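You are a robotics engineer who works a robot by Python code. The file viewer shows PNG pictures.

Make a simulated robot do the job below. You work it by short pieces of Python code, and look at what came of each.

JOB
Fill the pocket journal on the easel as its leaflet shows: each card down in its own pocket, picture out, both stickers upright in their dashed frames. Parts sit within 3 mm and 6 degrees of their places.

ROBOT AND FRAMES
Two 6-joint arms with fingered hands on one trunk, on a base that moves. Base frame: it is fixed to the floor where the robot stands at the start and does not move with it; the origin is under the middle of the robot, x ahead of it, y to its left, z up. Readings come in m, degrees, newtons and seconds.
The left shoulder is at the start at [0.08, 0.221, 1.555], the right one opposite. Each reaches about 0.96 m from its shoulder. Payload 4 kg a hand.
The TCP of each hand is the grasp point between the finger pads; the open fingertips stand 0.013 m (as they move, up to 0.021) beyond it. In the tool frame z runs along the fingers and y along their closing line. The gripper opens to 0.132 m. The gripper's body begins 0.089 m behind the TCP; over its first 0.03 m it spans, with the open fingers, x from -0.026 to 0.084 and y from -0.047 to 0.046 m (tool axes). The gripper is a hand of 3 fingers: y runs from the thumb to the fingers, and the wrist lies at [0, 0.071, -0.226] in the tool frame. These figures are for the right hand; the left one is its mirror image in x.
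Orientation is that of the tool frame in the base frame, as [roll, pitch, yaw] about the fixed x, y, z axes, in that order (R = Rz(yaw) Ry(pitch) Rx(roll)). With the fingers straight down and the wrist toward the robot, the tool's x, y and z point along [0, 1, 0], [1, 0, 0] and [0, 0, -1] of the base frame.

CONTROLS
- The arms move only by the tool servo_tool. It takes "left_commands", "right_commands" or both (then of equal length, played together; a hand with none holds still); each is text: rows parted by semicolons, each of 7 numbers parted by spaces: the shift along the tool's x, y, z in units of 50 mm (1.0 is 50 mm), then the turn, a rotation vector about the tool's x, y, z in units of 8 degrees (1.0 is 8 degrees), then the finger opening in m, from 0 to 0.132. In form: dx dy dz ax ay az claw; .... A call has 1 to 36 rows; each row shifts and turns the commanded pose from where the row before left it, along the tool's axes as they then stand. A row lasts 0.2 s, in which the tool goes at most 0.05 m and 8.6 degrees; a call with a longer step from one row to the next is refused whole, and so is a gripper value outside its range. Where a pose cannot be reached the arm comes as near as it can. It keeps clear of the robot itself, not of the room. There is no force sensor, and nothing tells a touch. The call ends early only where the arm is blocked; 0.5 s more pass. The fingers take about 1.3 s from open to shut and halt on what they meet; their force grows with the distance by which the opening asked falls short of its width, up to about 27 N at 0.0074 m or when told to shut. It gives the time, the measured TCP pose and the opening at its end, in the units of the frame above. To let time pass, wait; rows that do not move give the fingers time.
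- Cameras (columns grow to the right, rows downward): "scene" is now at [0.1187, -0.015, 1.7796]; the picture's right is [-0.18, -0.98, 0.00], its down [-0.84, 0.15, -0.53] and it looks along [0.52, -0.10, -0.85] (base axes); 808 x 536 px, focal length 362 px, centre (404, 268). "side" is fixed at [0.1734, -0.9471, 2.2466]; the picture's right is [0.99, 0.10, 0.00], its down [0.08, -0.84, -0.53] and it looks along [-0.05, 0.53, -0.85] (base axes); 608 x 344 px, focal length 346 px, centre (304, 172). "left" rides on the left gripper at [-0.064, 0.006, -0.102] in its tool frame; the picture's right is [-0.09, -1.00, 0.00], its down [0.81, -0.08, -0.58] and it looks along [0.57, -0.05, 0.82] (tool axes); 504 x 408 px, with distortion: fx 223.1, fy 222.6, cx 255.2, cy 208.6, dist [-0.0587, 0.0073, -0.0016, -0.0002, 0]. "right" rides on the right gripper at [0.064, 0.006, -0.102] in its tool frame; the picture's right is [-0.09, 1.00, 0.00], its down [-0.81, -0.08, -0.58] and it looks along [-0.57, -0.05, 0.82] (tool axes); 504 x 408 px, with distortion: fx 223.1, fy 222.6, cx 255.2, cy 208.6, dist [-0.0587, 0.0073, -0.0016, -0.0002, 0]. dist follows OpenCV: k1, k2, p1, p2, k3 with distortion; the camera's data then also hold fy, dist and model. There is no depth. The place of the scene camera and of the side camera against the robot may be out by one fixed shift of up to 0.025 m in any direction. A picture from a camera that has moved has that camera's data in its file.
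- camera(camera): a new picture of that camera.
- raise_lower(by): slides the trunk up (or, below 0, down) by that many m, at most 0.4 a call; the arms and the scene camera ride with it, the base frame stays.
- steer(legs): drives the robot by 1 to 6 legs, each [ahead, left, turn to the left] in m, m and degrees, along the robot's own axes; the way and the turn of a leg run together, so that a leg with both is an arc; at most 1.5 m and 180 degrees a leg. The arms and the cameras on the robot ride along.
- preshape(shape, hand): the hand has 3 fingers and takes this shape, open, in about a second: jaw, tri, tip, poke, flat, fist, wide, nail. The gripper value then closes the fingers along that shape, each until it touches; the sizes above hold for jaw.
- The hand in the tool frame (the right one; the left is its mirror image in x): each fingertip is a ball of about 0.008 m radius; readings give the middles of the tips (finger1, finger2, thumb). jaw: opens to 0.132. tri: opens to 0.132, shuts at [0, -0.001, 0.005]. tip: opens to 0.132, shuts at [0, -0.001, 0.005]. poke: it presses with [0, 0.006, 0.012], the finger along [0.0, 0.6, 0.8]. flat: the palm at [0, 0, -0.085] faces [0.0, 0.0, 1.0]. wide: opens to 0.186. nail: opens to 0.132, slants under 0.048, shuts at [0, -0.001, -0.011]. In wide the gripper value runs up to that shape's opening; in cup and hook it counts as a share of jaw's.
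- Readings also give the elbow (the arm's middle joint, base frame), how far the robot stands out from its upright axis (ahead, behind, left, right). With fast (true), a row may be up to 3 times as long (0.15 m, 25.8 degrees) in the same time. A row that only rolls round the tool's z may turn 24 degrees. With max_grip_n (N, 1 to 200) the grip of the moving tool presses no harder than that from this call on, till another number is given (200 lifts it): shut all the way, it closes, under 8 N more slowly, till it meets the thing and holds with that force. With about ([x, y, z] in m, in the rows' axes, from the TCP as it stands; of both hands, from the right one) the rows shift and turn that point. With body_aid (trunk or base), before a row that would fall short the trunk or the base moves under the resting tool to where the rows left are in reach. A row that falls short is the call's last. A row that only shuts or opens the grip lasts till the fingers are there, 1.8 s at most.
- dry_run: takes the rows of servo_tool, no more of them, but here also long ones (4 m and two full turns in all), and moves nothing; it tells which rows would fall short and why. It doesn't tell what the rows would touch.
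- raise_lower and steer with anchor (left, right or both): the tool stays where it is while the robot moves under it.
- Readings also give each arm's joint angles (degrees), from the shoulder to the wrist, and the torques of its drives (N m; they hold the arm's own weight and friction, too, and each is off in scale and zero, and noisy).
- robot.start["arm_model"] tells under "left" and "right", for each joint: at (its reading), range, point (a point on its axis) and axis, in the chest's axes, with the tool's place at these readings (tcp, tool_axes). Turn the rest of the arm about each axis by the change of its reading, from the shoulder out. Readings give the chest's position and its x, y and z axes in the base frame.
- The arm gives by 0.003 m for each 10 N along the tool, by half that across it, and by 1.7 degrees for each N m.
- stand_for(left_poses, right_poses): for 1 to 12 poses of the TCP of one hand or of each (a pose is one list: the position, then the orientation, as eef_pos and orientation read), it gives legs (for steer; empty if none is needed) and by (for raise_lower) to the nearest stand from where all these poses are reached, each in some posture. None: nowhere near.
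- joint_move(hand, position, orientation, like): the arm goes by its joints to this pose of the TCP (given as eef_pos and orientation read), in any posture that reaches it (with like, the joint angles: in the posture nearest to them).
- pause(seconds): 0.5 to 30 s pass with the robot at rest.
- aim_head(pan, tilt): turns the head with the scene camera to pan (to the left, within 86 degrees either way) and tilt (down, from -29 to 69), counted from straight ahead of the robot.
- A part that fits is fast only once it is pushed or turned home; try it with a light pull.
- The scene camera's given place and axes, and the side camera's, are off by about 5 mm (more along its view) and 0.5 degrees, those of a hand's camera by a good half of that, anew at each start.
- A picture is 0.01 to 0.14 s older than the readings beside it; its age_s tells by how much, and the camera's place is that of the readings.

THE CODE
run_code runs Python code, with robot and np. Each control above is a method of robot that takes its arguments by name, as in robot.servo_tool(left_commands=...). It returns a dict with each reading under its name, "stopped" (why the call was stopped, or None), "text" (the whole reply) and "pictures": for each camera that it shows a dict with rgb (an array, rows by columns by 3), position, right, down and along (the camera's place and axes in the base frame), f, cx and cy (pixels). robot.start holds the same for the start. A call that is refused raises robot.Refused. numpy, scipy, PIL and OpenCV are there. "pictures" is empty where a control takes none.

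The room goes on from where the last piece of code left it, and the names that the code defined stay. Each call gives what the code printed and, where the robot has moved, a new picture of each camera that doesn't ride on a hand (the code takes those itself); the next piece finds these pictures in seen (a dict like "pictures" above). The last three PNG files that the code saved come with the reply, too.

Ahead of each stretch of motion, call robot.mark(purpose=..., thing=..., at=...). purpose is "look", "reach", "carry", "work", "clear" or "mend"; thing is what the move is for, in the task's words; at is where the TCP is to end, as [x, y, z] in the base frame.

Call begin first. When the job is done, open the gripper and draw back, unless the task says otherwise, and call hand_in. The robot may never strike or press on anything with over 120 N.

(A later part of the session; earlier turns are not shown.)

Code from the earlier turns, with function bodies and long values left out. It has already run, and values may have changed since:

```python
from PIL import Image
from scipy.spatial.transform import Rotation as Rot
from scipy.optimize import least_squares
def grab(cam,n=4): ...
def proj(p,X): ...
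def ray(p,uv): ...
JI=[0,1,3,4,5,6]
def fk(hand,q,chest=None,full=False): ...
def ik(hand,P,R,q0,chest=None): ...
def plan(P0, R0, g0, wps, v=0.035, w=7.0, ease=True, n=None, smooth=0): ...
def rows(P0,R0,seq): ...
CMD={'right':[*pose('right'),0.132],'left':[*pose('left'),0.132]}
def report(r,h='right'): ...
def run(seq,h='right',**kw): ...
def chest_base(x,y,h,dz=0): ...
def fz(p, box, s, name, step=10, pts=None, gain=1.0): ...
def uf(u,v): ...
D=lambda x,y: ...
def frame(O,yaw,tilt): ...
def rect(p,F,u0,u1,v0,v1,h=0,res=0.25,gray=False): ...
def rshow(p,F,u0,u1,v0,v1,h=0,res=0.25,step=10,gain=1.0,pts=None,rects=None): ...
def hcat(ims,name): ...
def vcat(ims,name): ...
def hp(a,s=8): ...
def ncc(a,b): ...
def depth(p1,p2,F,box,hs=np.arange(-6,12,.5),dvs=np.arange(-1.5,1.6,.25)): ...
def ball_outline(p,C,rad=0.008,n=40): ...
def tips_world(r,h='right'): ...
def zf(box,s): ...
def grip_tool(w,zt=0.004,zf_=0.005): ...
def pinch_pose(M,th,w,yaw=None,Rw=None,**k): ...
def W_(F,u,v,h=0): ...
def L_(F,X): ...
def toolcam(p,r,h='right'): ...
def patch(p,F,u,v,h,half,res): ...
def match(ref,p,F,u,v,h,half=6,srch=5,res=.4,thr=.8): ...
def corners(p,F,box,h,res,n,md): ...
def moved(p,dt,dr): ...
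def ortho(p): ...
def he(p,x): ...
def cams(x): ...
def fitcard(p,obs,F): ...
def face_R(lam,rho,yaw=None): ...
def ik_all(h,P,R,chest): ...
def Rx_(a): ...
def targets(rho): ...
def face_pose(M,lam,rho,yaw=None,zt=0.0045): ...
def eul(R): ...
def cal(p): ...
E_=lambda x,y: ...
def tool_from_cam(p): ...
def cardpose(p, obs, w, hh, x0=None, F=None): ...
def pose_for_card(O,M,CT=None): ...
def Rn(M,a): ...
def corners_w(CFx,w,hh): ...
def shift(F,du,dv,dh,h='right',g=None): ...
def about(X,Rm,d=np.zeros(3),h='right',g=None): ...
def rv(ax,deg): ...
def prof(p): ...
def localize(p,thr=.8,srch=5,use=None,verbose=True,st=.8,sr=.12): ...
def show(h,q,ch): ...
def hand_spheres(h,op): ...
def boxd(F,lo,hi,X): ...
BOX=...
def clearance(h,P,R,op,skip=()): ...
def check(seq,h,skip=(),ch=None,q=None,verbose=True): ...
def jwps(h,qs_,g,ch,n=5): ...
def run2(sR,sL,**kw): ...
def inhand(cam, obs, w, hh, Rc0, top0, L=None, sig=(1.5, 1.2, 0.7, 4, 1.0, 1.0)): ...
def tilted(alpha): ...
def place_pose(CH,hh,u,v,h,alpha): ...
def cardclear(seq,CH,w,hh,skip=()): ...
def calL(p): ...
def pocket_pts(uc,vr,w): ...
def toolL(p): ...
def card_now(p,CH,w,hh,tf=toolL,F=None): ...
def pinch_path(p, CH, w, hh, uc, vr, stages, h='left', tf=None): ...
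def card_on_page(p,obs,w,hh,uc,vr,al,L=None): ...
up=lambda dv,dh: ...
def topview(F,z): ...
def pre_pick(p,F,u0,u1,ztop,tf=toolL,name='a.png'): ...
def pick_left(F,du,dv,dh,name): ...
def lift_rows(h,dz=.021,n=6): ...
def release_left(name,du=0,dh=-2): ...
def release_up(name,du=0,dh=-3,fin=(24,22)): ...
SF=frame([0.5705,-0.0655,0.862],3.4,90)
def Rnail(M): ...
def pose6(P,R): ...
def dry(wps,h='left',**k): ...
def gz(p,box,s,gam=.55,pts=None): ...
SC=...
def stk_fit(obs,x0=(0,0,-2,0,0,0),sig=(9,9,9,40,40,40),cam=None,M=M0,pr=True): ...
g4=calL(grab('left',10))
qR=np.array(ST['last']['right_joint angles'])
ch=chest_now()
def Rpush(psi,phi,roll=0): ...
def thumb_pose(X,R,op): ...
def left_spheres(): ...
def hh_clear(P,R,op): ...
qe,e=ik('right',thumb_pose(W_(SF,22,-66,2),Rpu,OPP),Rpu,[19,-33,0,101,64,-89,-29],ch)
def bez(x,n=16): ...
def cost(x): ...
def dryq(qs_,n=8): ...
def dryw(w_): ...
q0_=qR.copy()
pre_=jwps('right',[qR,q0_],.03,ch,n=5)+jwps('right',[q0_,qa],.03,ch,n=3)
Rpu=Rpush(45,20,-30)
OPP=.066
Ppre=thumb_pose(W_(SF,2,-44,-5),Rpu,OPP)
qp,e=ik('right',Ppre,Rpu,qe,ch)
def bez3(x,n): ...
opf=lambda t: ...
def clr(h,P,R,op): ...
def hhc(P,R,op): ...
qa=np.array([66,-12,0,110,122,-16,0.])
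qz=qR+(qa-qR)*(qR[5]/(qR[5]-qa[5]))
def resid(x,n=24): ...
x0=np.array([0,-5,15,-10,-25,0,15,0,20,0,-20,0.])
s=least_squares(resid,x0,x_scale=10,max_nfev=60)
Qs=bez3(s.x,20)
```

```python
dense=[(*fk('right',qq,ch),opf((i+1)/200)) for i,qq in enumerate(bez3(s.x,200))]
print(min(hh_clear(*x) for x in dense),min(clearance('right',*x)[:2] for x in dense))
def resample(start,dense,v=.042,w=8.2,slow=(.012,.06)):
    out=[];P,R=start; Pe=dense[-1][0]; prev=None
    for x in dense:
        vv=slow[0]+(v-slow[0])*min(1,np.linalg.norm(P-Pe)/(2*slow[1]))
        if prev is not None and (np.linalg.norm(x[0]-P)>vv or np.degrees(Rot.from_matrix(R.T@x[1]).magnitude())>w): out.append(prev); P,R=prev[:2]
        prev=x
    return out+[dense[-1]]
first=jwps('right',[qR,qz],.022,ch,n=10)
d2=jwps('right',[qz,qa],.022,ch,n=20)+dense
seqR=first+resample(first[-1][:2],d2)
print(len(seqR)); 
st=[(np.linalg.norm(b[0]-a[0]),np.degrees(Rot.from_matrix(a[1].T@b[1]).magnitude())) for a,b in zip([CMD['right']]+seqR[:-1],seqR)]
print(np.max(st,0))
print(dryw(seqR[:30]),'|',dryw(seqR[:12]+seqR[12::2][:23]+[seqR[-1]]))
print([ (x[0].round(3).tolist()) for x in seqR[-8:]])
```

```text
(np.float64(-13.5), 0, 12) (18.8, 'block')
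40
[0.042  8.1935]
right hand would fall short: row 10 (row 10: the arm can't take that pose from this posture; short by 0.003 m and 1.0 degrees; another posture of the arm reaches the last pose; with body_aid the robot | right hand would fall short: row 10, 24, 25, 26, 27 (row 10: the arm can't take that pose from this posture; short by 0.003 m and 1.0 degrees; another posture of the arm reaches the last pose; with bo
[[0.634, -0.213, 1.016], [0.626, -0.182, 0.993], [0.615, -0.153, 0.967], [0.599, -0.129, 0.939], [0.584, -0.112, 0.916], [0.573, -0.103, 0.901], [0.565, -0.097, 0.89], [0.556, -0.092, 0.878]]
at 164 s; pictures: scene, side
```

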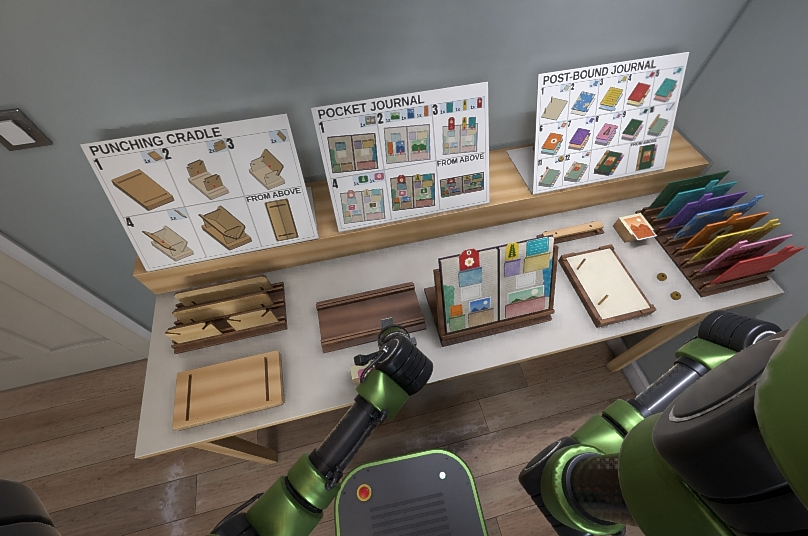

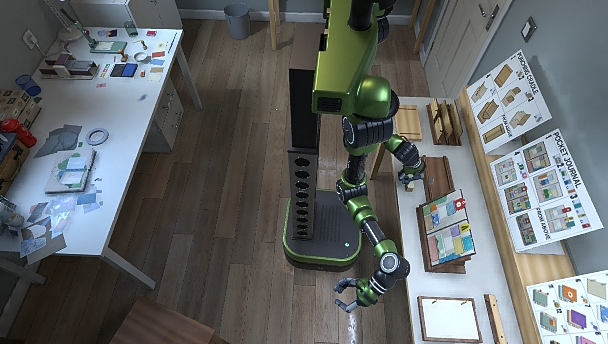

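```python
PA=thumb_pose(W_(SF,42,-40,12),Rpu,OPP); qA,e=ik('right',PA,Rpu,qp,ch); print(qA.round(),hh_clear(PA,Rpu,OPP),clearance('right',PA,Rpu,OPP))
qp0=qp.copy(); qp=qA
qa=qR.copy(); qa[5]=-16
s=least_squares(lambda x:resid(x,36),s.x,x_scale=10,max_nfev=40); print(s.x.round(),s.cost)
dense=[(*fk('right',qq,ch),opf((i+1)/200)) for i,qq in enumerate(bez3(s.x,200))]
dense+=plan(PA,Rpu,OPP,[(thumb_pose(W_(SF,18,-44,-3),Rpu,OPP),Rpu,OPP),(Ppre,Rpu,OPP)],n=40,ease=False)
print(min(hh_clear(*x) for x in dense),min(clearance('right',*x)[:2] for x in dense))
def dryw(w_):
    t=robot.dry_run(right_commands=rows(CMD['right'][0],CMD['right'][1],w_))['text']
    return t.split('right fingertips')[0][:400].strip()
q0_=qR.copy(); q0_[5]=0
first=jwps('right',[qR,q0_],.022,ch,n=10)+jwps('right',[q0_,qa],.022,ch,n=2)
seqR=first+resample(first[-1][:2],dense); print(len(seqR))
print(dryw(seqR[:36]))
print(dryw(seqR[:10:3]+seqR[10:][:32]))
```

```text
[ 17. -26.   0. 106.  53. -99. -28.] (np.float64(16.3), 0, 13) (29.9, 'block', 0)
[ 34. -26.   3. -22. -44.   0.  -6.  14.  32. -29. -55. -25.] 59.8557197182683
(np.float64(8.2), 0, 12) (21.9, 'block')
40
right hand would fall short: row 36 (row 36: the arm would meet the robot's body; short by 0.025 m and 3.0 degrees; the last pose is in reach with the trunk moved by 0.05 m; with body_aid the robot looks for a place from which the rows are in reach)
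right hand would fall short: row 30, 31, 32, 33, 34 (row 30: the arm would meet the robot's body; short by 0.026 m and 3.0 degrees; another posture of the arm reaches the last pose; with body_aid the robot looks for a place from which the rows are in reach)
at 164 s; pictures: scene, side
```

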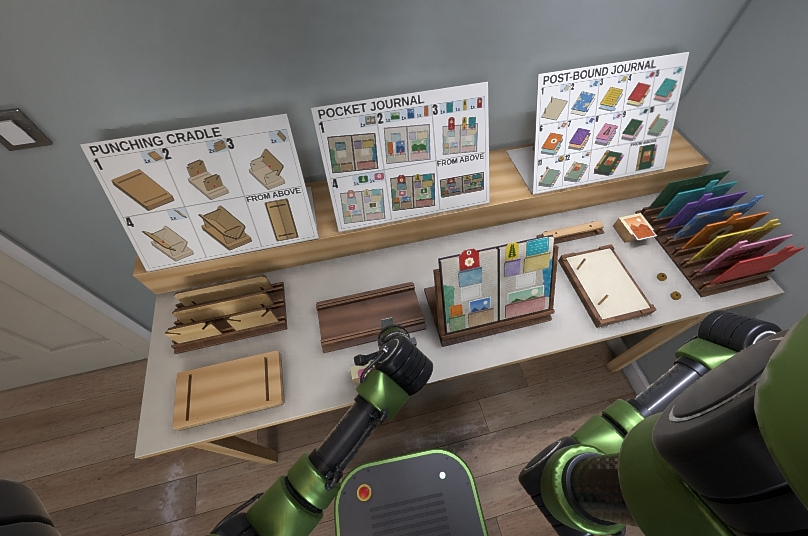

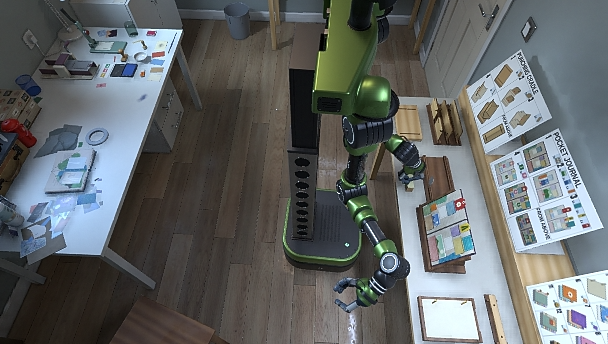

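```python
Qr=check(seqR[12:],'right',q=qa)
for i in range(len(Qr)-10,len(Qr)): print(i+13,Qr[i].round(),fk('right',Qr[i],ch,True)[2][3].round(3))
base_=seqR[:10:3]+seqR[10:33:2]
def endtest(R,op,pts):
    w_=base_+[(thumb_pose(W_(SF,*p),R,op),R,op) for p in pts]; qq=Qr[-5]; Qq=[]
    for x in w_[len(base_):]: qq,e=ik('right',x[0],x[1],qq,ch); Qq.append(qq.round()[JI].tolist())
    t=dryw(w_); print(len(base_),Qq,t[:150])
pts=[(42,-40,12),(2,-44,-5),(0,-20,-6)]
for a in[(45,20,-30),(55,20,-30),(55,25,-40),(45,25,-45),(35,25,-50),(25,25,-50),(15,25,-40)]:
    print(a); endtest(Rpush(*a),OPP,pts)
```

```text
right 28 rows; clearance (21.9, 'block', 4, 'row', 27) ik err 0.0 q min [   6.  -27.  104.   52. -107.  -31.] max [ 69.  -8. 124. 123. -23.   3.]
31 [  37.  -19.    0.  123.   59. -106.  -29.] [ 0.217 -0.212  1.088]
32 [  32.  -19.    0.  122.   56. -107.  -31.] [ 0.213 -0.219  1.088]
33 [  27.  -19.    0.  119.   54. -107.  -31.] [ 0.206 -0.223  1.089]
34 [  23.  -20.    0.  116.   53. -106.  -31.] [ 0.196 -0.225  1.091]
35 [  20.  -22.    0.  113.   52. -104.  -31.] [ 0.185 -0.226  1.094]
36 [  19.  -24.    0.  109.   52. -101.  -30.] [ 0.173 -0.225  1.097]
37 [  18.  -25.    0.  107.   52. -100.  -29.] [ 0.164 -0.225  1.1  ]
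38 [ 14. -27.   0. 105.  53. -95. -28.] [ 0.155 -0.23   1.103]
39 [  9. -27.   0. 104.  54. -91. -26.] [ 0.15  -0.241  1.104]
40 [  6. -27.   0. 104.  55. -88. -25.] [ 0.147 -0.248  1.105]
(45, 20, -30)
16 [[17.0, -26.0, 106.0, 53.0, -99.0, -28.0], [6.0, -27.0, 104.0, 55.0, -88.0, -25.0], [4.0, -24.0, 101.0, 55.0, -87.0, -23.0]] right hand would fall short: row 17, 18, 19 (row 17: the arm would meet the robot's body; short by 0.086 m and 10.0 degrees; another posture of the ar
(55, 20, -30)
16 [[16.0, -20.0, 102.0, 50.0, -107.0, -32.0], [7.0, -22.0, 100.0, 53.0, -98.0, -29.0], [5.0, -18.0, 98.0, 53.0, -97.0, -28.0]] every row is in reach
(55, 25, -40)
16 [[11.0, -22.0, 109.0, 43.0, -104.0, -33.0], [1.0, -23.0, 107.0, 44.0, -95.0, -28.0], [0.0, -20.0, 104.0, 45.0, -95.0, -26.0]] every row is in reach
(45, 25, -45)
16 [[9.0, -28.0, 114.0, 42.0, -93.0, -29.0], [-3.0, -29.0, 111.0, 43.0, -83.0, -22.0], [-3.0, -25.0, 109.0, 43.0, -83.0, -21.0]] right hand would fall short: row 17, 18, 19 (row 17: the arm would meet the robot's body; short by 0.1 m and 9.0 degrees; another posture of the arm r
(35, 25, -50)
16 [[4.0, -34.0, 118.0, 40.0, -81.0, -22.0], [-11.0, -34.0, 115.0, 39.0, -69.0, -12.0], [-10.0, -30.0, 113.0, 39.0, -71.0, -12.0]] right hand would fall short: row 17, 18, 19 (row 17: the arm would meet the robot's body; short by 0.119 m and 11.0 degrees; another posture of the ar
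(25, 25, -50)
16 [[-3.0, -38.0, 120.0, 39.0, -68.0, -10.0], [-20.0, -37.0, 116.0, 35.0, -56.0, 4.0], [-19.0, -33.0, 114.0, 35.0, -59.0, 3.0]] right hand would fall short: row 17, 18, 19 (row 17: the arm would meet the robot's body; short by 0.127 m and 16.0 degrees; another posture of the ar
(15, 25, -40)
16 [[-8.0, -41.0, 118.0, 44.0, -56.0, 3.0], [-28.0, -39.0, 115.0, 37.0, -41.0, 22.0], [-25.0, -36.0, 113.0, 38.0, -45.0, 20.0]] right hand would fall short: row 17, 18, 19 (row 17: the arm would meet the robot's body; short by 0.134 m and 26.0 degrees; another posture of the ar
at 164 s; pictures: scene, side
```

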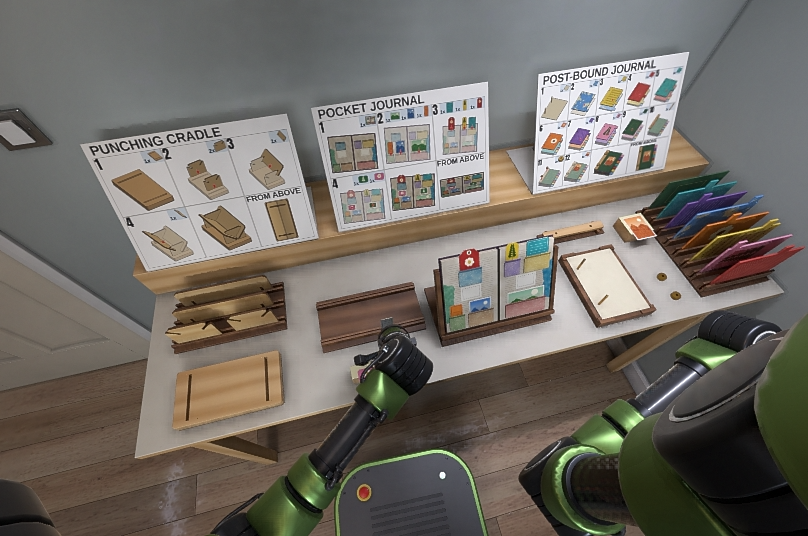

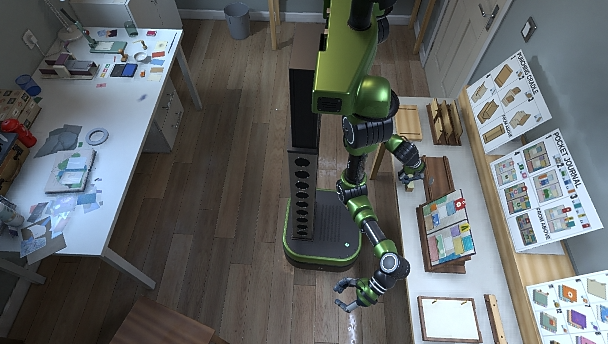

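```python
Rpu=Rpush(55,17,-30)
for p_ in[(42,-40,12),(2,-44,-5),(0.5,-33,-6),(.5,-20,-6)]:
    P=thumb_pose(W_(SF,*p_),Rpu,OPP); c_,rad=hand_spheres('right',OPP); X=P+c_[1:]@Rpu.T
    print(p_,hh_clear(P,Rpu,OPP),min((round((boxd(*b,X)-rad[1:]*1000).min(),1),k) for k,b in BOX.items()),ik('right',P,Rpu,qA,ch)[0].round())
PA=thumb_pose(W_(SF,42,-40,12),Rpu,OPP); qA,e=ik('right',PA,Rpu,qA,ch); qp=qA
Ppre=thumb_pose(W_(SF,2,-44,-5),Rpu,OPP)
def resid(x,n=36):
    out=[]; Pp_=fk('right',qa,ch)[0]
    for i,qq in enumerate(bez3(x,n)):
        t=(i+1)/n; P,R=fk('right',qq,ch); op=opf(t); m=min(1,(1-t)*5)
        out+=[max(0,20+25*m-clr('right',P,R,op)),2*max(0,10+25*m-hhc(P,R,op)),3*max(0,-qq[5]-109),5*max(0,-20.5-qq[1]),60*np.linalg.norm(P-Pp_),2*max(0,qq[5]+16)]; Pp_=P
    return np.r_[out,.04*x]
s=least_squares(resid,s.x,x_scale=10,max_nfev=40); print(s.x.round(),s.cost)
dense=[(*fk('right',qq,ch),opf((i+1)/200)) for i,qq in enumerate(bez3(s.x,200))]
dense+=plan(PA,Rpu,OPP,[(thumb_pose(W_(SF,18,-44,-3),Rpu,OPP),Rpu,OPP),(Ppre,Rpu,OPP)],n=40,ease=False)
print(min(hh_clear(*x) for x in dense),min(clearance('right',*x)[:2] for x in dense))
seqR=first+resample(first[-1][:2],dense); print(len(seqR))
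print(dryw(seqR[:36]))
print(dryw(seqR[:10:3]+seqR[10:][:31]+[(thumb_pose(W_(SF,.5,-20,-6),Rpu,OPP),Rpu,OPP)]))
Qr=check(seqR[12:],'right',q=qa)
```

```text
(42, -40, 12) (np.float64(16.3), 0, 13) (np.float64(34.0), 'page') [  18.  -20.    0.  100.   52. -107.  -36.]
(2, -44, -5) (np.float64(10.6), 0, 12) (np.float64(18.8), 'block') [  8. -22.   0.  98.  54. -97. -33.]
(0.5, -33, -6) (np.float64(6.6), 0, 12) (np.float64(20.1), 'block') [  7. -20.   0.  97.  55. -97. -32.]
(0.5, -20, -6) (np.float64(2.6), 0, 11) (np.float64(23.2), 'block') [  7. -18.   0.  96.  55. -97. -31.]
[ 29. -15.  -4. -12. -41.   0.  26.  -5.  20. -13. -41. -25.] 35.86894453019559
(np.float64(8.2), 0, 12) (18.8, 'block')
38
every row is in reach
every row is in reach
right 26 rows; clearance (18.8, 'block', 4, 'row', 25) ik err 0.0 q min [   8.  -22.   98.   52. -109.  -38.] max [ 70.  -7. 114. 124. -23.   3.]
at 164 s; pictures: scene, side
```

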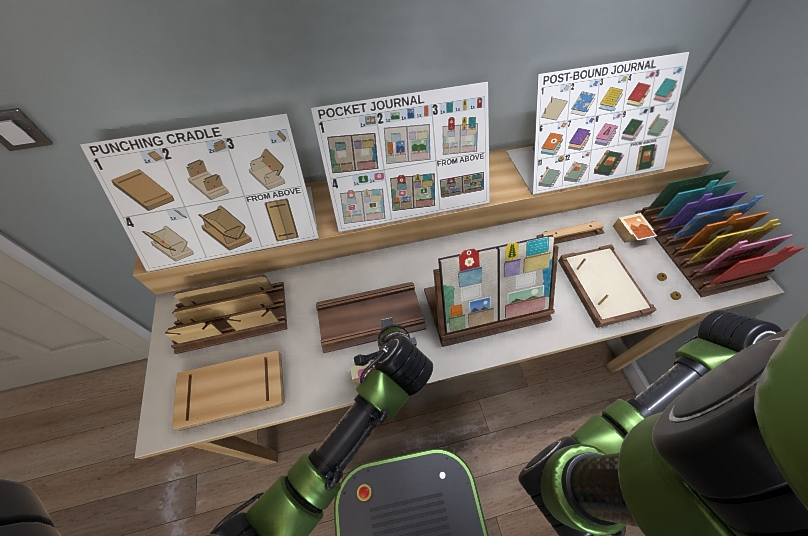

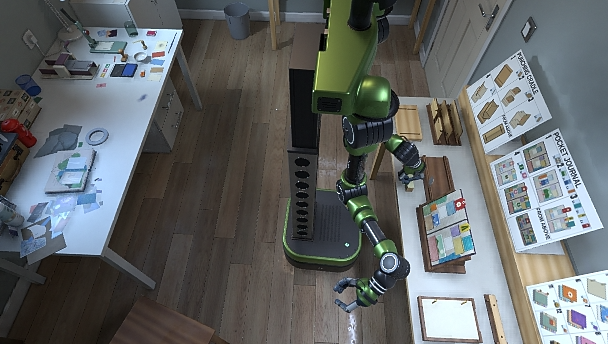

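```python
print([(i,hh_clear(*x)[0]) for i,x in enumerate(seqR)][-9:])
k=max(i for i,x in enumerate(seqR) if hh_clear(*x)[0]>28)
robot.mark(purpose='mend',thing='green tree sticker',at=seqR[k][0].tolist())
r=run(seqR[:k+1],'right'); report(r,'left')
h1=cal(grab('right',6)); h1['read']=r
g5=calL(grab('left',6)); g5['read']=r
vcat([gz(g4,(195,150,320,215),7,gam=.55),gz(g5,(195,150,320,215),7,gam=.55)],'a.png')
hcat([Image.fromarray(h1['rgb']).resize((655,530),Image.LANCZOS),Image.fromarray(g5['rgb']).resize((655,530),Image.LANCZOS)],'b.png')
```

```text
[(29, np.float64(142.2)), (30, np.float64(109.5)), (31, np.float64(82.8)), (32, np.float64(66.4)), (33, np.float64(37.9)), (34, np.float64(19.3)), (35, np.float64(9.0)), (36, np.float64(8.4)), (37, np.float64(10.6))]
t 171.9 stopped None right P [ 0.5811 -0.154   0.9186] err mm [-0.4 -3.9 -0.4] rot err [-0.02  0.23 -0.19] grip 0.0608 q [24.4, -20.7, 0.0, 103.7, 53.0, -109.3, -37.7] chest [0.2078, -0.0406, 1.4535]
t 171.9 stopped None left P [ 0.571  -0.0649  0.8568] err mm [-1.1 -0.9 -0.8] rot err [-0.01  0.1   0.3 ] grip 0.0002 q [-49.6, -8.1, 0.0, 105.3, -32.3, -73.2, -124.1] chest [0.2078, -0.0406, 1.4535]
at 172 s; pictures: scene, side, a.png, b.png
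```

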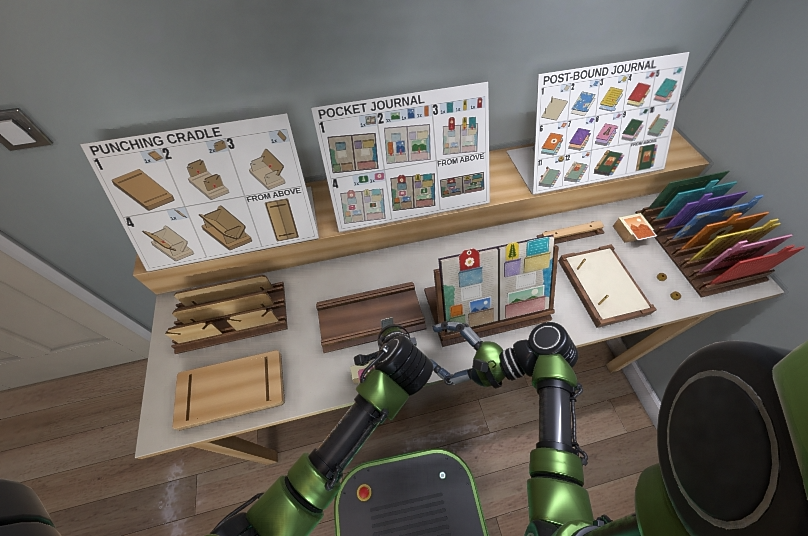

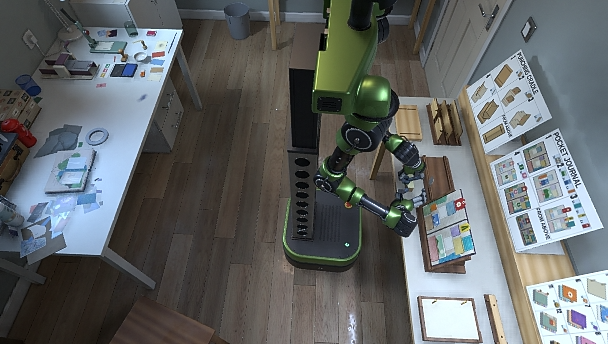

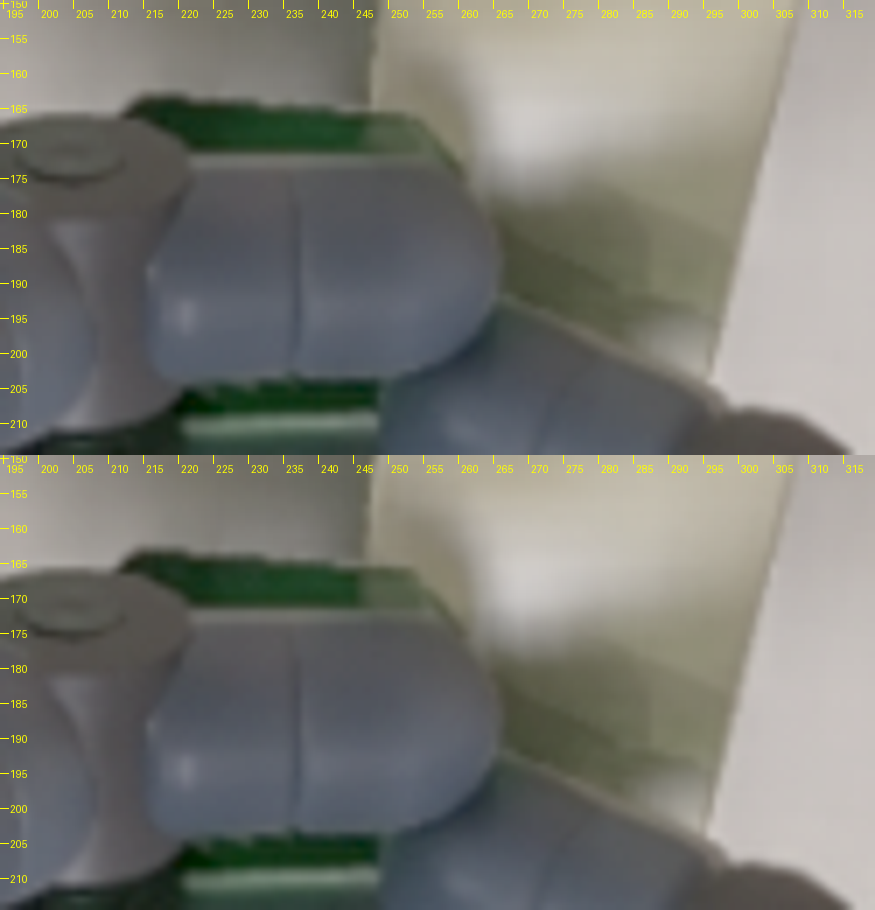

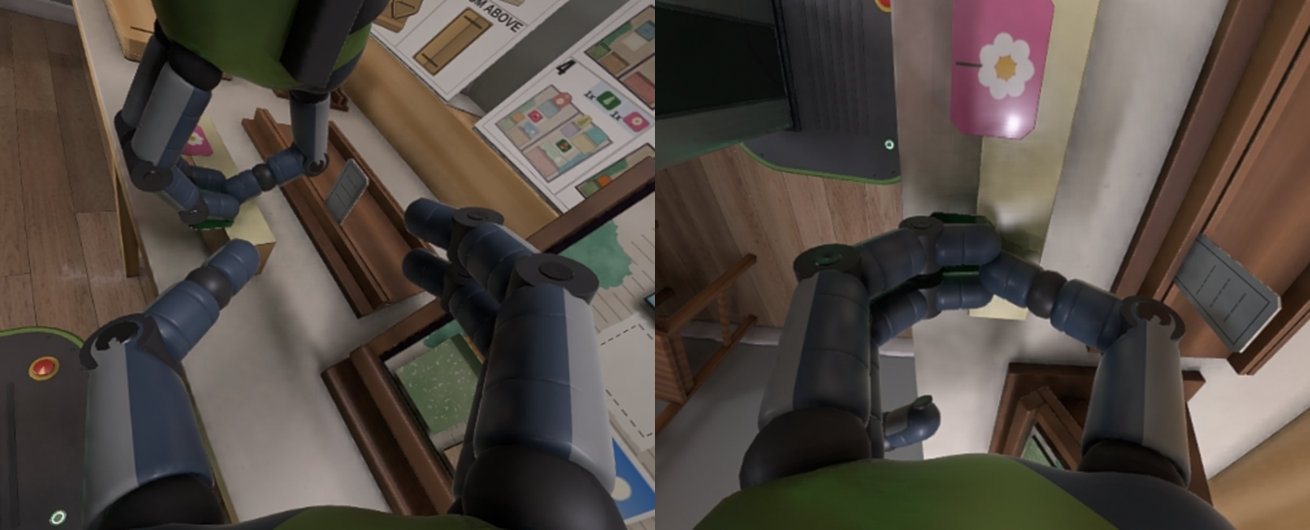

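```python
h1=cal(grab('right',14)); h1['read']=r; g5=calL(grab('left',14)); g5['read']=r
hcat([gz(h1,(115,125,225,215),11,gam=.55)],'a.png')
hcat([gz(g5,(170,295,230,355),14,gam=.55)],'b.png')
Pt,Rt=tool_from_cam(h1); tips=np.array(r['right_fingertips']); print(tips)
XT=Pt+Rt@tips[2]; print('thumb',L_(SF,XT).round(1),proj(g5,XT),proj(h1,XT))
Pl,Rl=toolL(g5); print('left tcp',L_(SF,Pl).round(1))
for t in r['left_fingertips']: print(proj(h1,Pl+Rl@np.array(t)))
for p_ in[(34,-4.6,-3),(34,25,-3),(20.5,-21,-4.5),(16.8,-24.7,-5)]: print(p_,proj(h1,W_(SF,*p_)))
```

```text
[[ 0.0116  0.0378  0.005 ]
 [-0.0122  0.0377  0.0046]
 [-0.0001 -0.0396  0.0038]]
thumb [ 69.6 -23.3  33.6] [[202.625  319.0307]] [[183.3941 200.4423]]
left tcp [ 1.   2.  -4.4]
[[167.7716 139.6324]]
[[177.1496 159.9058]]
[[183.2202 147.3974]]
(34, -4.6, -3) [[179.7296 188.2508]]
(34, 25, -3) [[212.5407 183.8049]]
(20.5, -21, -4.5) [[152.7849 178.801 ]]
(16.8, -24.7, -5) [[146.3083 176.1248]]
at 172 s; pictures: a.png, b.png
```

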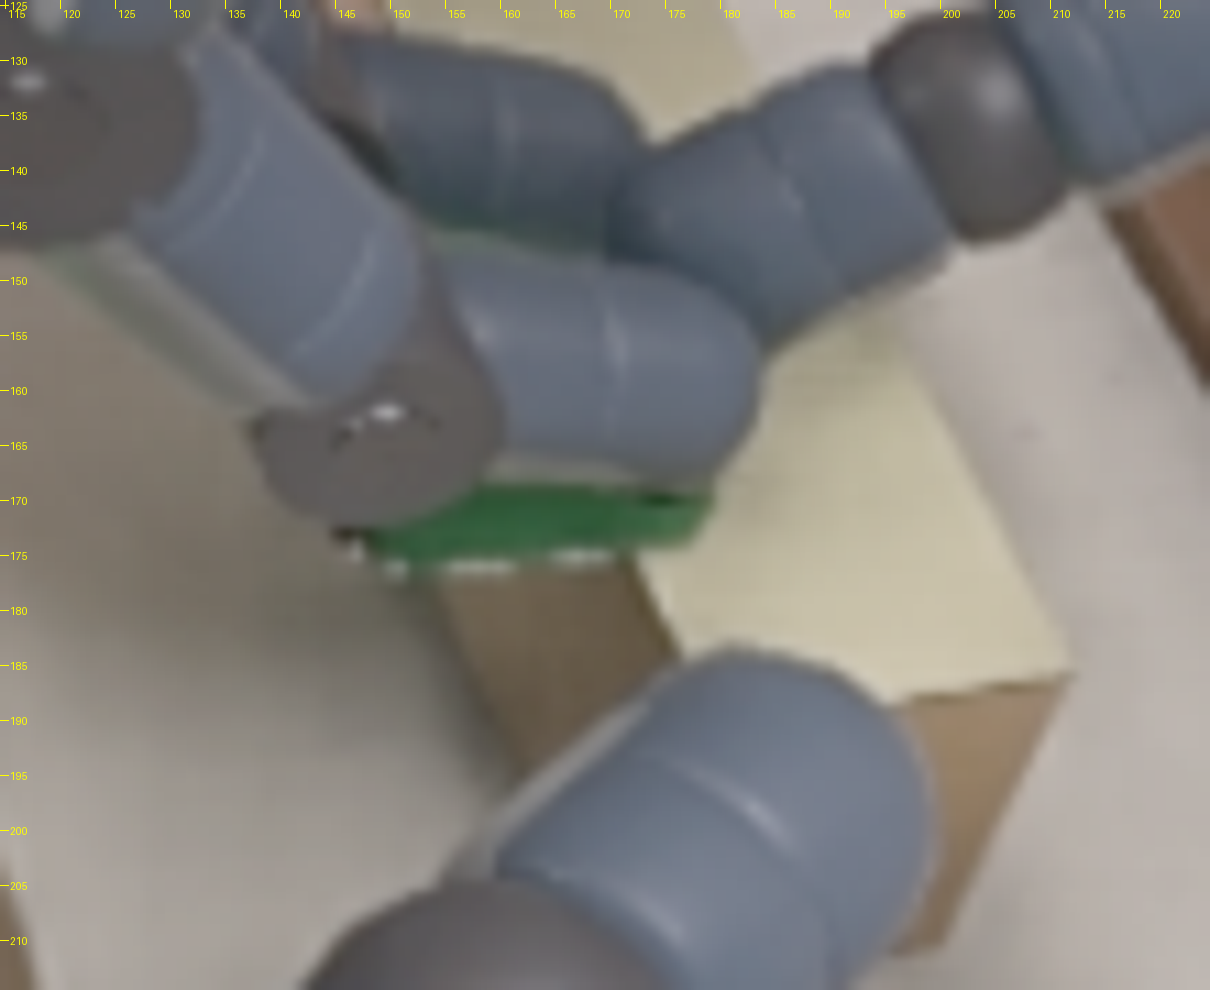

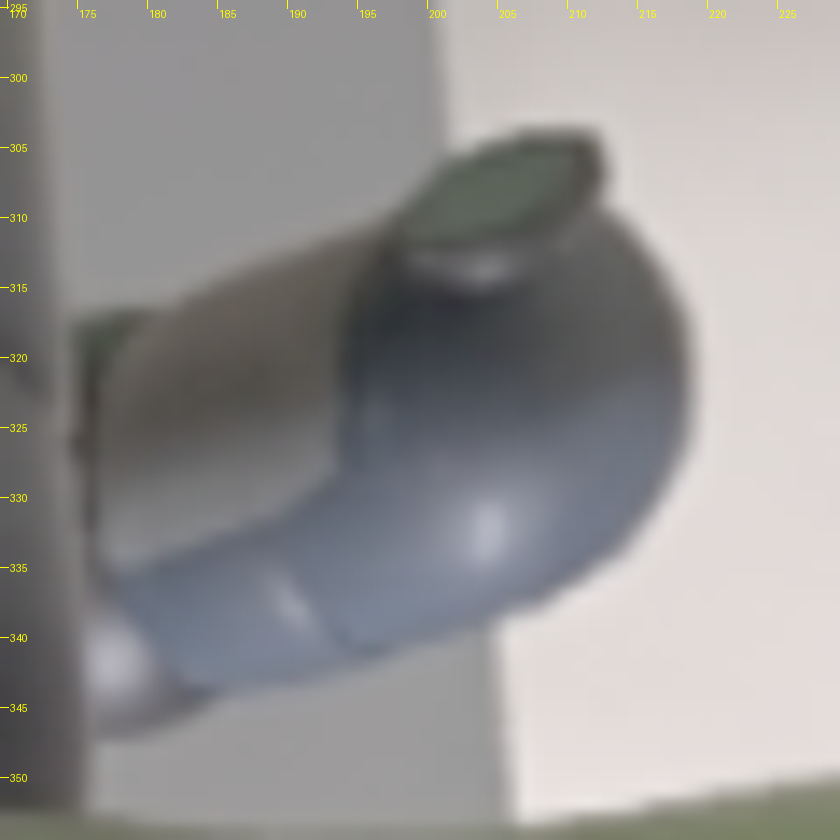

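```python
from scipy.ndimage import map_coordinates
Pl,Rl=toolL(g5); Pt,Rt=tool_from_cam(h1)
lt=np.array(r['left_fingertips'])
# sticker in the left tool now
stk=stk_fit({'BLs':(214.5,163.0),'TLs':(253.3,166.3),'TLt':(259.8,174.5)},x0=(0.3,11.5,-1,5,0,0),sig=(1.5,9,.7,40,.5,3))
def shifted(p,d): q_=dict(p); q_['position']=np.array(p['position'])+d; return q_
def f(x):
    d=x/1000; hp=shifted(h1,d)
    return np.r_[proj(g5,Pt+Rt@tips[2]+d)[0]-[204.3,323.5], proj(hp,Pl+Rl@np.array([.012,.0026,-.0113]))[0]-[174.0,158.4],
      proj(hp,Pl+Rl@(stk[0]+stk[1]@np.array([*SC['BRs'],0])/1000))[0]-[150,176.3], proj(hp,Pl+Rl@(stk[0]+stk[1]@np.array([*SC['TRs'],0])/1000))[0]-[177.2,174.0], x/8]
s=least_squares(f,np.zeros(3)); print(s.x.round(1),s.fun.round(1)); dR=s.x/1000
for k in SC: print(k,L_(SF,Pl+Rl@(stk[0]+stk[1]@np.array([*SC[k],0])/1000)).round(1))
print('right tcp true - cmd',((Pt+dR-CMD['right'][0])*1000).round(1), np.degrees(Rot.from_matrix(Rt@CMD['right'][1].T).as_rotvec()).round(2))
```

```text
pose [ 1.4  11.77 -1.14  6.73  0.03 -1.92] sd [0.3 0.5 0.6 3.4 0.5 1.6] res [-0.  -0.1 -0.   0.5  0.1 -0.4]
[ 2.1 -3.7  1.1] [ 1.3  0.5 -0.5 -1.   1.9  1.8  0.2 -1.1  0.3 -0.5  0.1]
BLs [-17.2 -20.8  -4.6]
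BLb [-13.4 -24.3  -5. ]
BRb [ 19.2 -23.1  -4.8]
BRs [ 22.8 -19.3  -4.4]
TRs [22.   1.2 -2. ]
TRt [18.2  4.7 -1.6]
TLt [-14.4   3.5  -1.7]
TLs [-18.   -0.3  -2.2]
right tcp true - cmd [-0.1 -8.4 -0.7] [-0.08  0.25 -0.2 ]
at 172 s; pictures: none, as the robot has not moved
```

```python
XT=Pt+Rt@tips[2]+dR
# put the ball exactly on its pixel
d0=ray(g5,[204.3,323.6]); rng=(XT-g5['position'])@d0; XB=g5['position']+d0*rng; print(rng)
ell=np.array([(198.2,311.2),(199.5,308.2),(202.5,305.5),(206.5,304.0),(210.0,303.9),(211.2,305.5),(210.0,308.2),(206.8,310.5),(202.5,312.0),(199.5,312.2)])
from scipy.spatial import cKDTree
def disc(x,n=240):
    cy,cz,ang,rho,cx=x; a=np.radians(ang); e1=np.array([1,0,0.]); e2=np.array([0,np.cos(a),np.sin(a)]); t=np.linspace(0,2*np.pi,n)
    return XB+(np.array([cx,cy,cz])+rho*(np.outer(np.cos(t),e1)+np.outer(np.sin(t),e2)))@Rt.T/1000
for x0 in[(-5,7,40,4.8,0),(-8,3,70,4.8,0),(0,9,0,4.8,0),(-5,7,120,4.8,0)]:
    s=least_squares(lambda x:np.r_[cKDTree(proj(g5,disc(x,900))).query(ell)[0],x[4]*.5],x0,diff_step=1e-2); print(s.x.round(1),round(s.cost,2))
print('view dir in right tool',(Rt.T@d0).round(2))
hcat([gz(g5,(170,295,230,355),14,gam=.55,pts=list(ball_outline(g5,XB,.009,24))+list(ell))],'a.png')
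```

```text
0.15738978635300832
[-7.   7.6 57.4  4.8  0.1] 1.42
[-7.   7.5 57.5  4.8 -0. ] 1.41
[ 8.5  4.4 -4.  16.4  0.1] 24.94
[ -4.1  -2.4 106.5  15.8  -0.1] 9.12
view dir in right tool [-0.78  0.07 -0.63]
at 172 s; pictures: a.png
```

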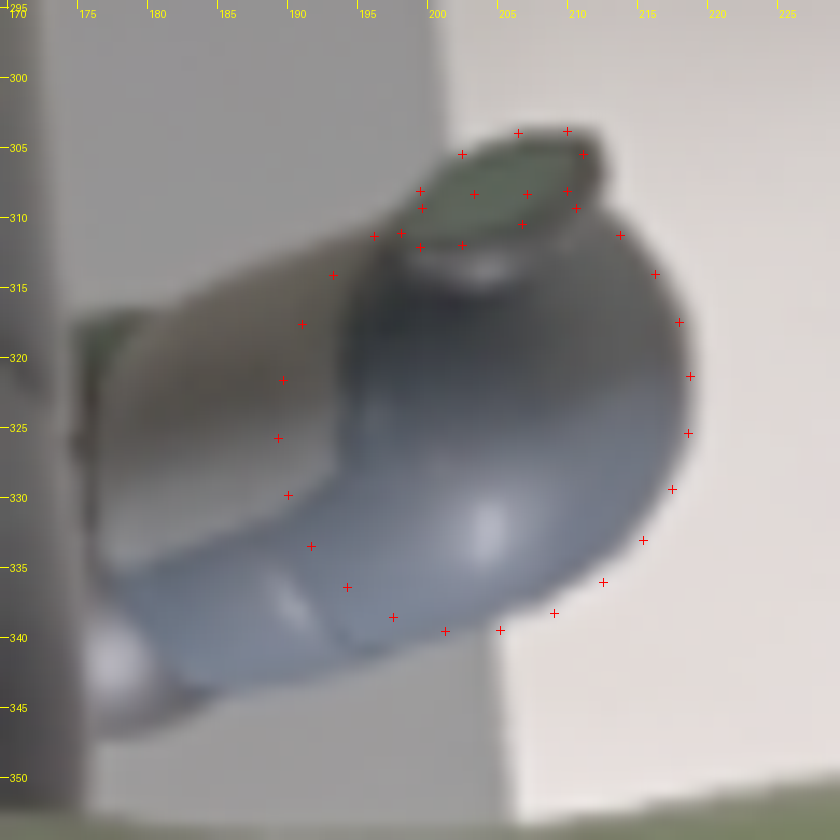

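```python
offR=CMD['right'][0]-(Pt+dR)
tp=lambda u,v,h_:(thumb_pose(W_(SF,u,v,h_),Rpu,OPP)+offR,Rpu,OPP)
seq=plan(*CMD['right'],[tp(44,-42,8),tp(20,-44,-5),tp(3,-38.5,-6.5)],v=.02,smooth=1)
print([hh_clear(x[0]-offR,x[1],x[2])[0] for x in seq],min(clearance('right',x[0]-offR,x[1],x[2])[:2] for x in seq))
t=dryw(seq); print(t)
if t.startswith('every'):
    robot.mark(purpose='mend',thing='green tree sticker',at=(seq[-1][0]-offR).tolist())
    r=run(seq,'right')
    h2=cal(grab('right',10)); h2['read']=r; g6=calL(grab('left',10)); g6['read']=r
    hcat([gz(h2,(125,135,255,245),9,gam=.55)],'a.png')
    hcat([gz(g6,(150,140,300,260),8,gam=.5)],'b.png')
```

```text
[np.float64(37.5), np.float64(27.1), np.float64(17.7), np.float64(9.9), np.float64(7.3), np.float64(8.3)] (18.3, 'block')
every row is in reach
t 173.6 stopped None right P [ 0.5645 -0.0835  0.8776] err mm [-0.1 -4.   0.1] rot err [ 0.06  0.07 -0.3 ] grip 0.0647 q [7.5, -21.6, 0.0, 98.4, 54.9, -96.5, -32.2] chest [0.2078, -0.0405, 1.4535]
at 174 s; pictures: scene, side, a.png, b.png
```

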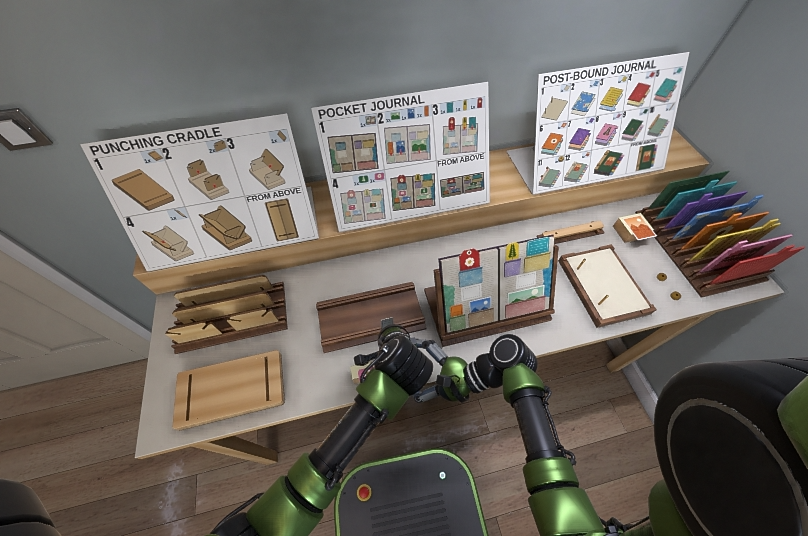

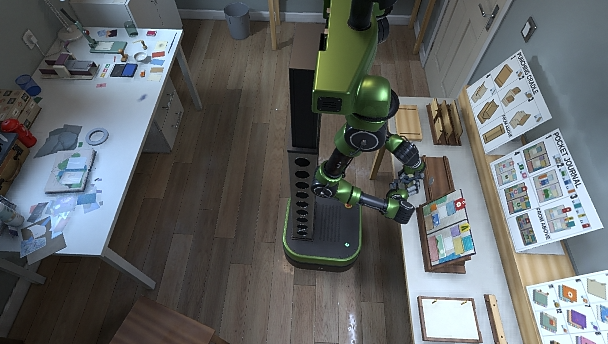

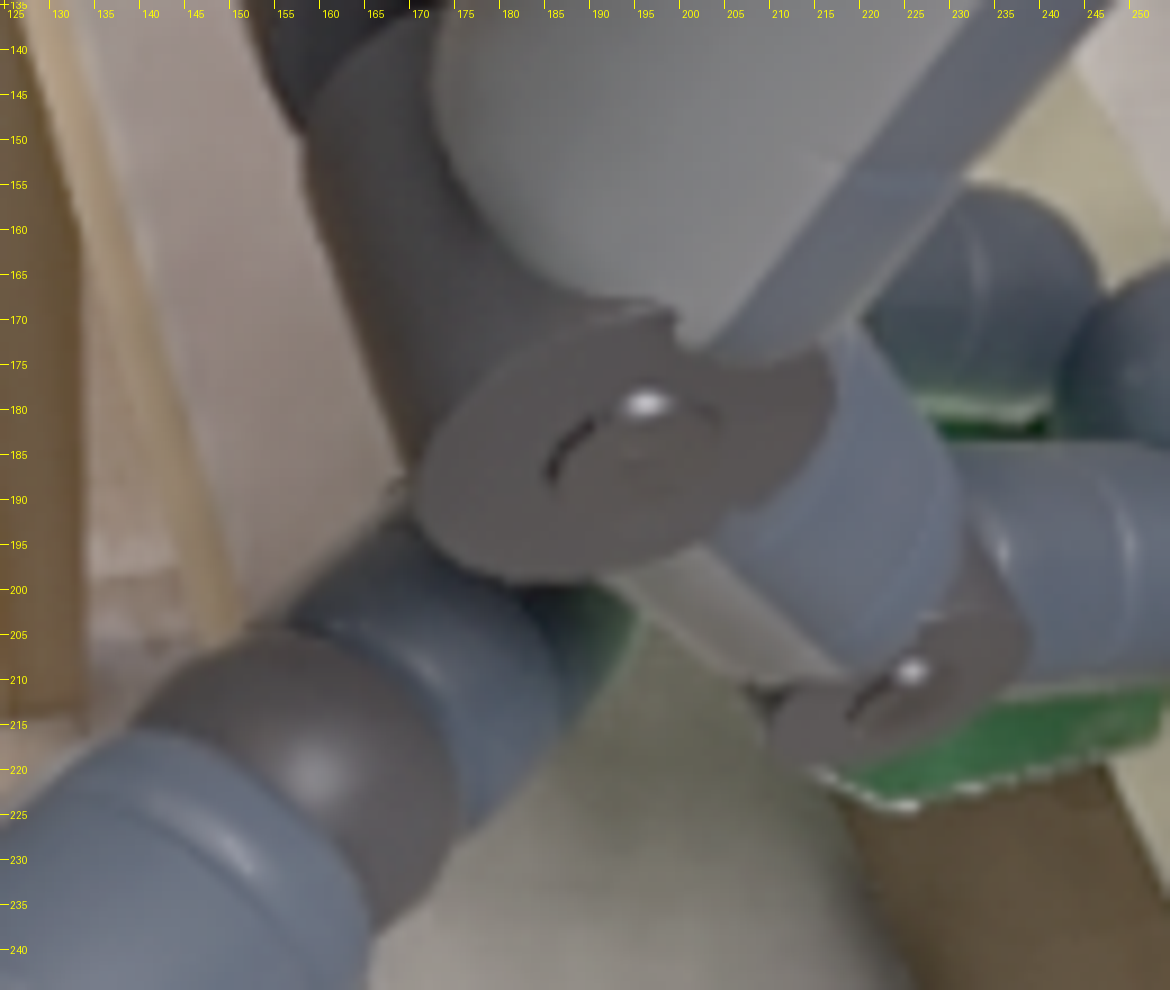

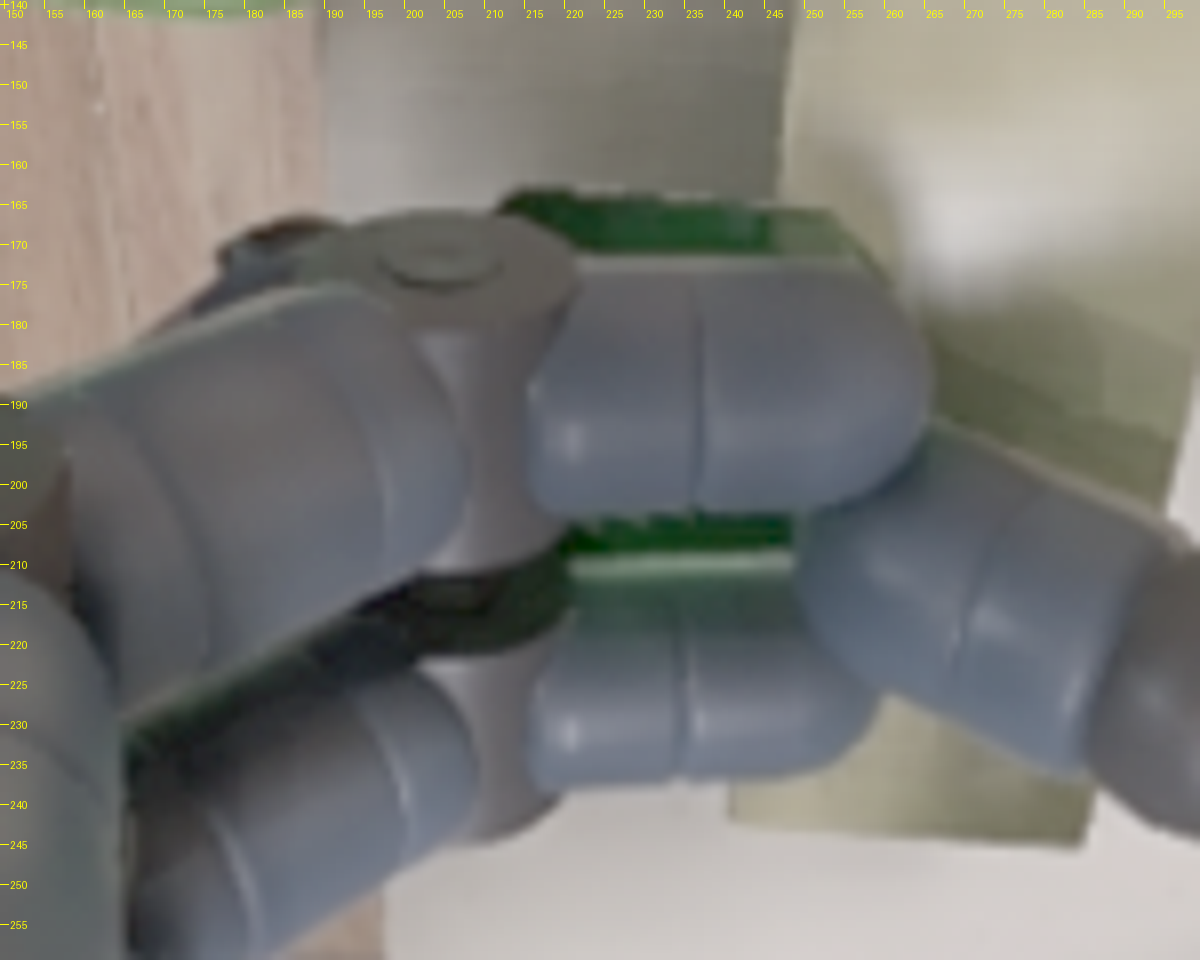

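```python
Pl,Rl=toolL(g6); Pt,Rt=tool_from_cam(h2); tips=np.array(r['right_fingertips']); print(tips[2])
tb=np.array([0,-.0415,.004])
SW=lambda k:Pl+Rl@(stk[0]+stk[1]@np.array([*SC[k],0])/1000)
def nailpts(XB,Rt,n=200):
    a=np.radians(59); e2=np.array([0,np.cos(a),np.sin(a)]); t=np.linspace(0,2*np.pi,n)
    return XB+(np.array([0,-7.2,7.3])+4.8*(np.outer(np.cos(t),[1,0,0])+np.outer(np.sin(t),e2)))@Rt.T/1000
hp=shifted(h2,dR)
pts=[proj(hp,SW(k))[0] for k in('BRb','BRs','TRs','TRt')]+[proj(hp,W_(SF,34.5,v,-3))[0] for v in(-3.6,25.5)]+list(ball_outline(hp,Pl+Rl@np.array([.012,.0026,-.0113]),.008,16))+list(ball_outline(hp,Pl+Rl@np.array([-.012,.0026,-.0113]),.008,16))+list(ball_outline(hp,Pt+dR+Rt@tb,.009,16))
hcat([gz(h2,(160,145,320,265),8,gam=.55,pts=pts)],'a.png')
hcat([gz(g6,(160,150,230,210),12,gam=.5,pts=list(proj(g6,nailpts(Pt+dR+Rt@tb,Rt,16)))+list(ball_outline(g6,Pt+dR+Rt@tb,.009,16)))],'b.png')
print(L_(SF,Pt+dR+Rt@tb).round(1),L_(SF,(SW('BLb')+SW('BRb'))/2).round(1))
```

```text
[-0.0004 -0.042   0.0039]
[  0.6 -36.3  -7. ] [  2.8 -23.8  -4.9]
at 174 s; pictures: a.png, b.png
```

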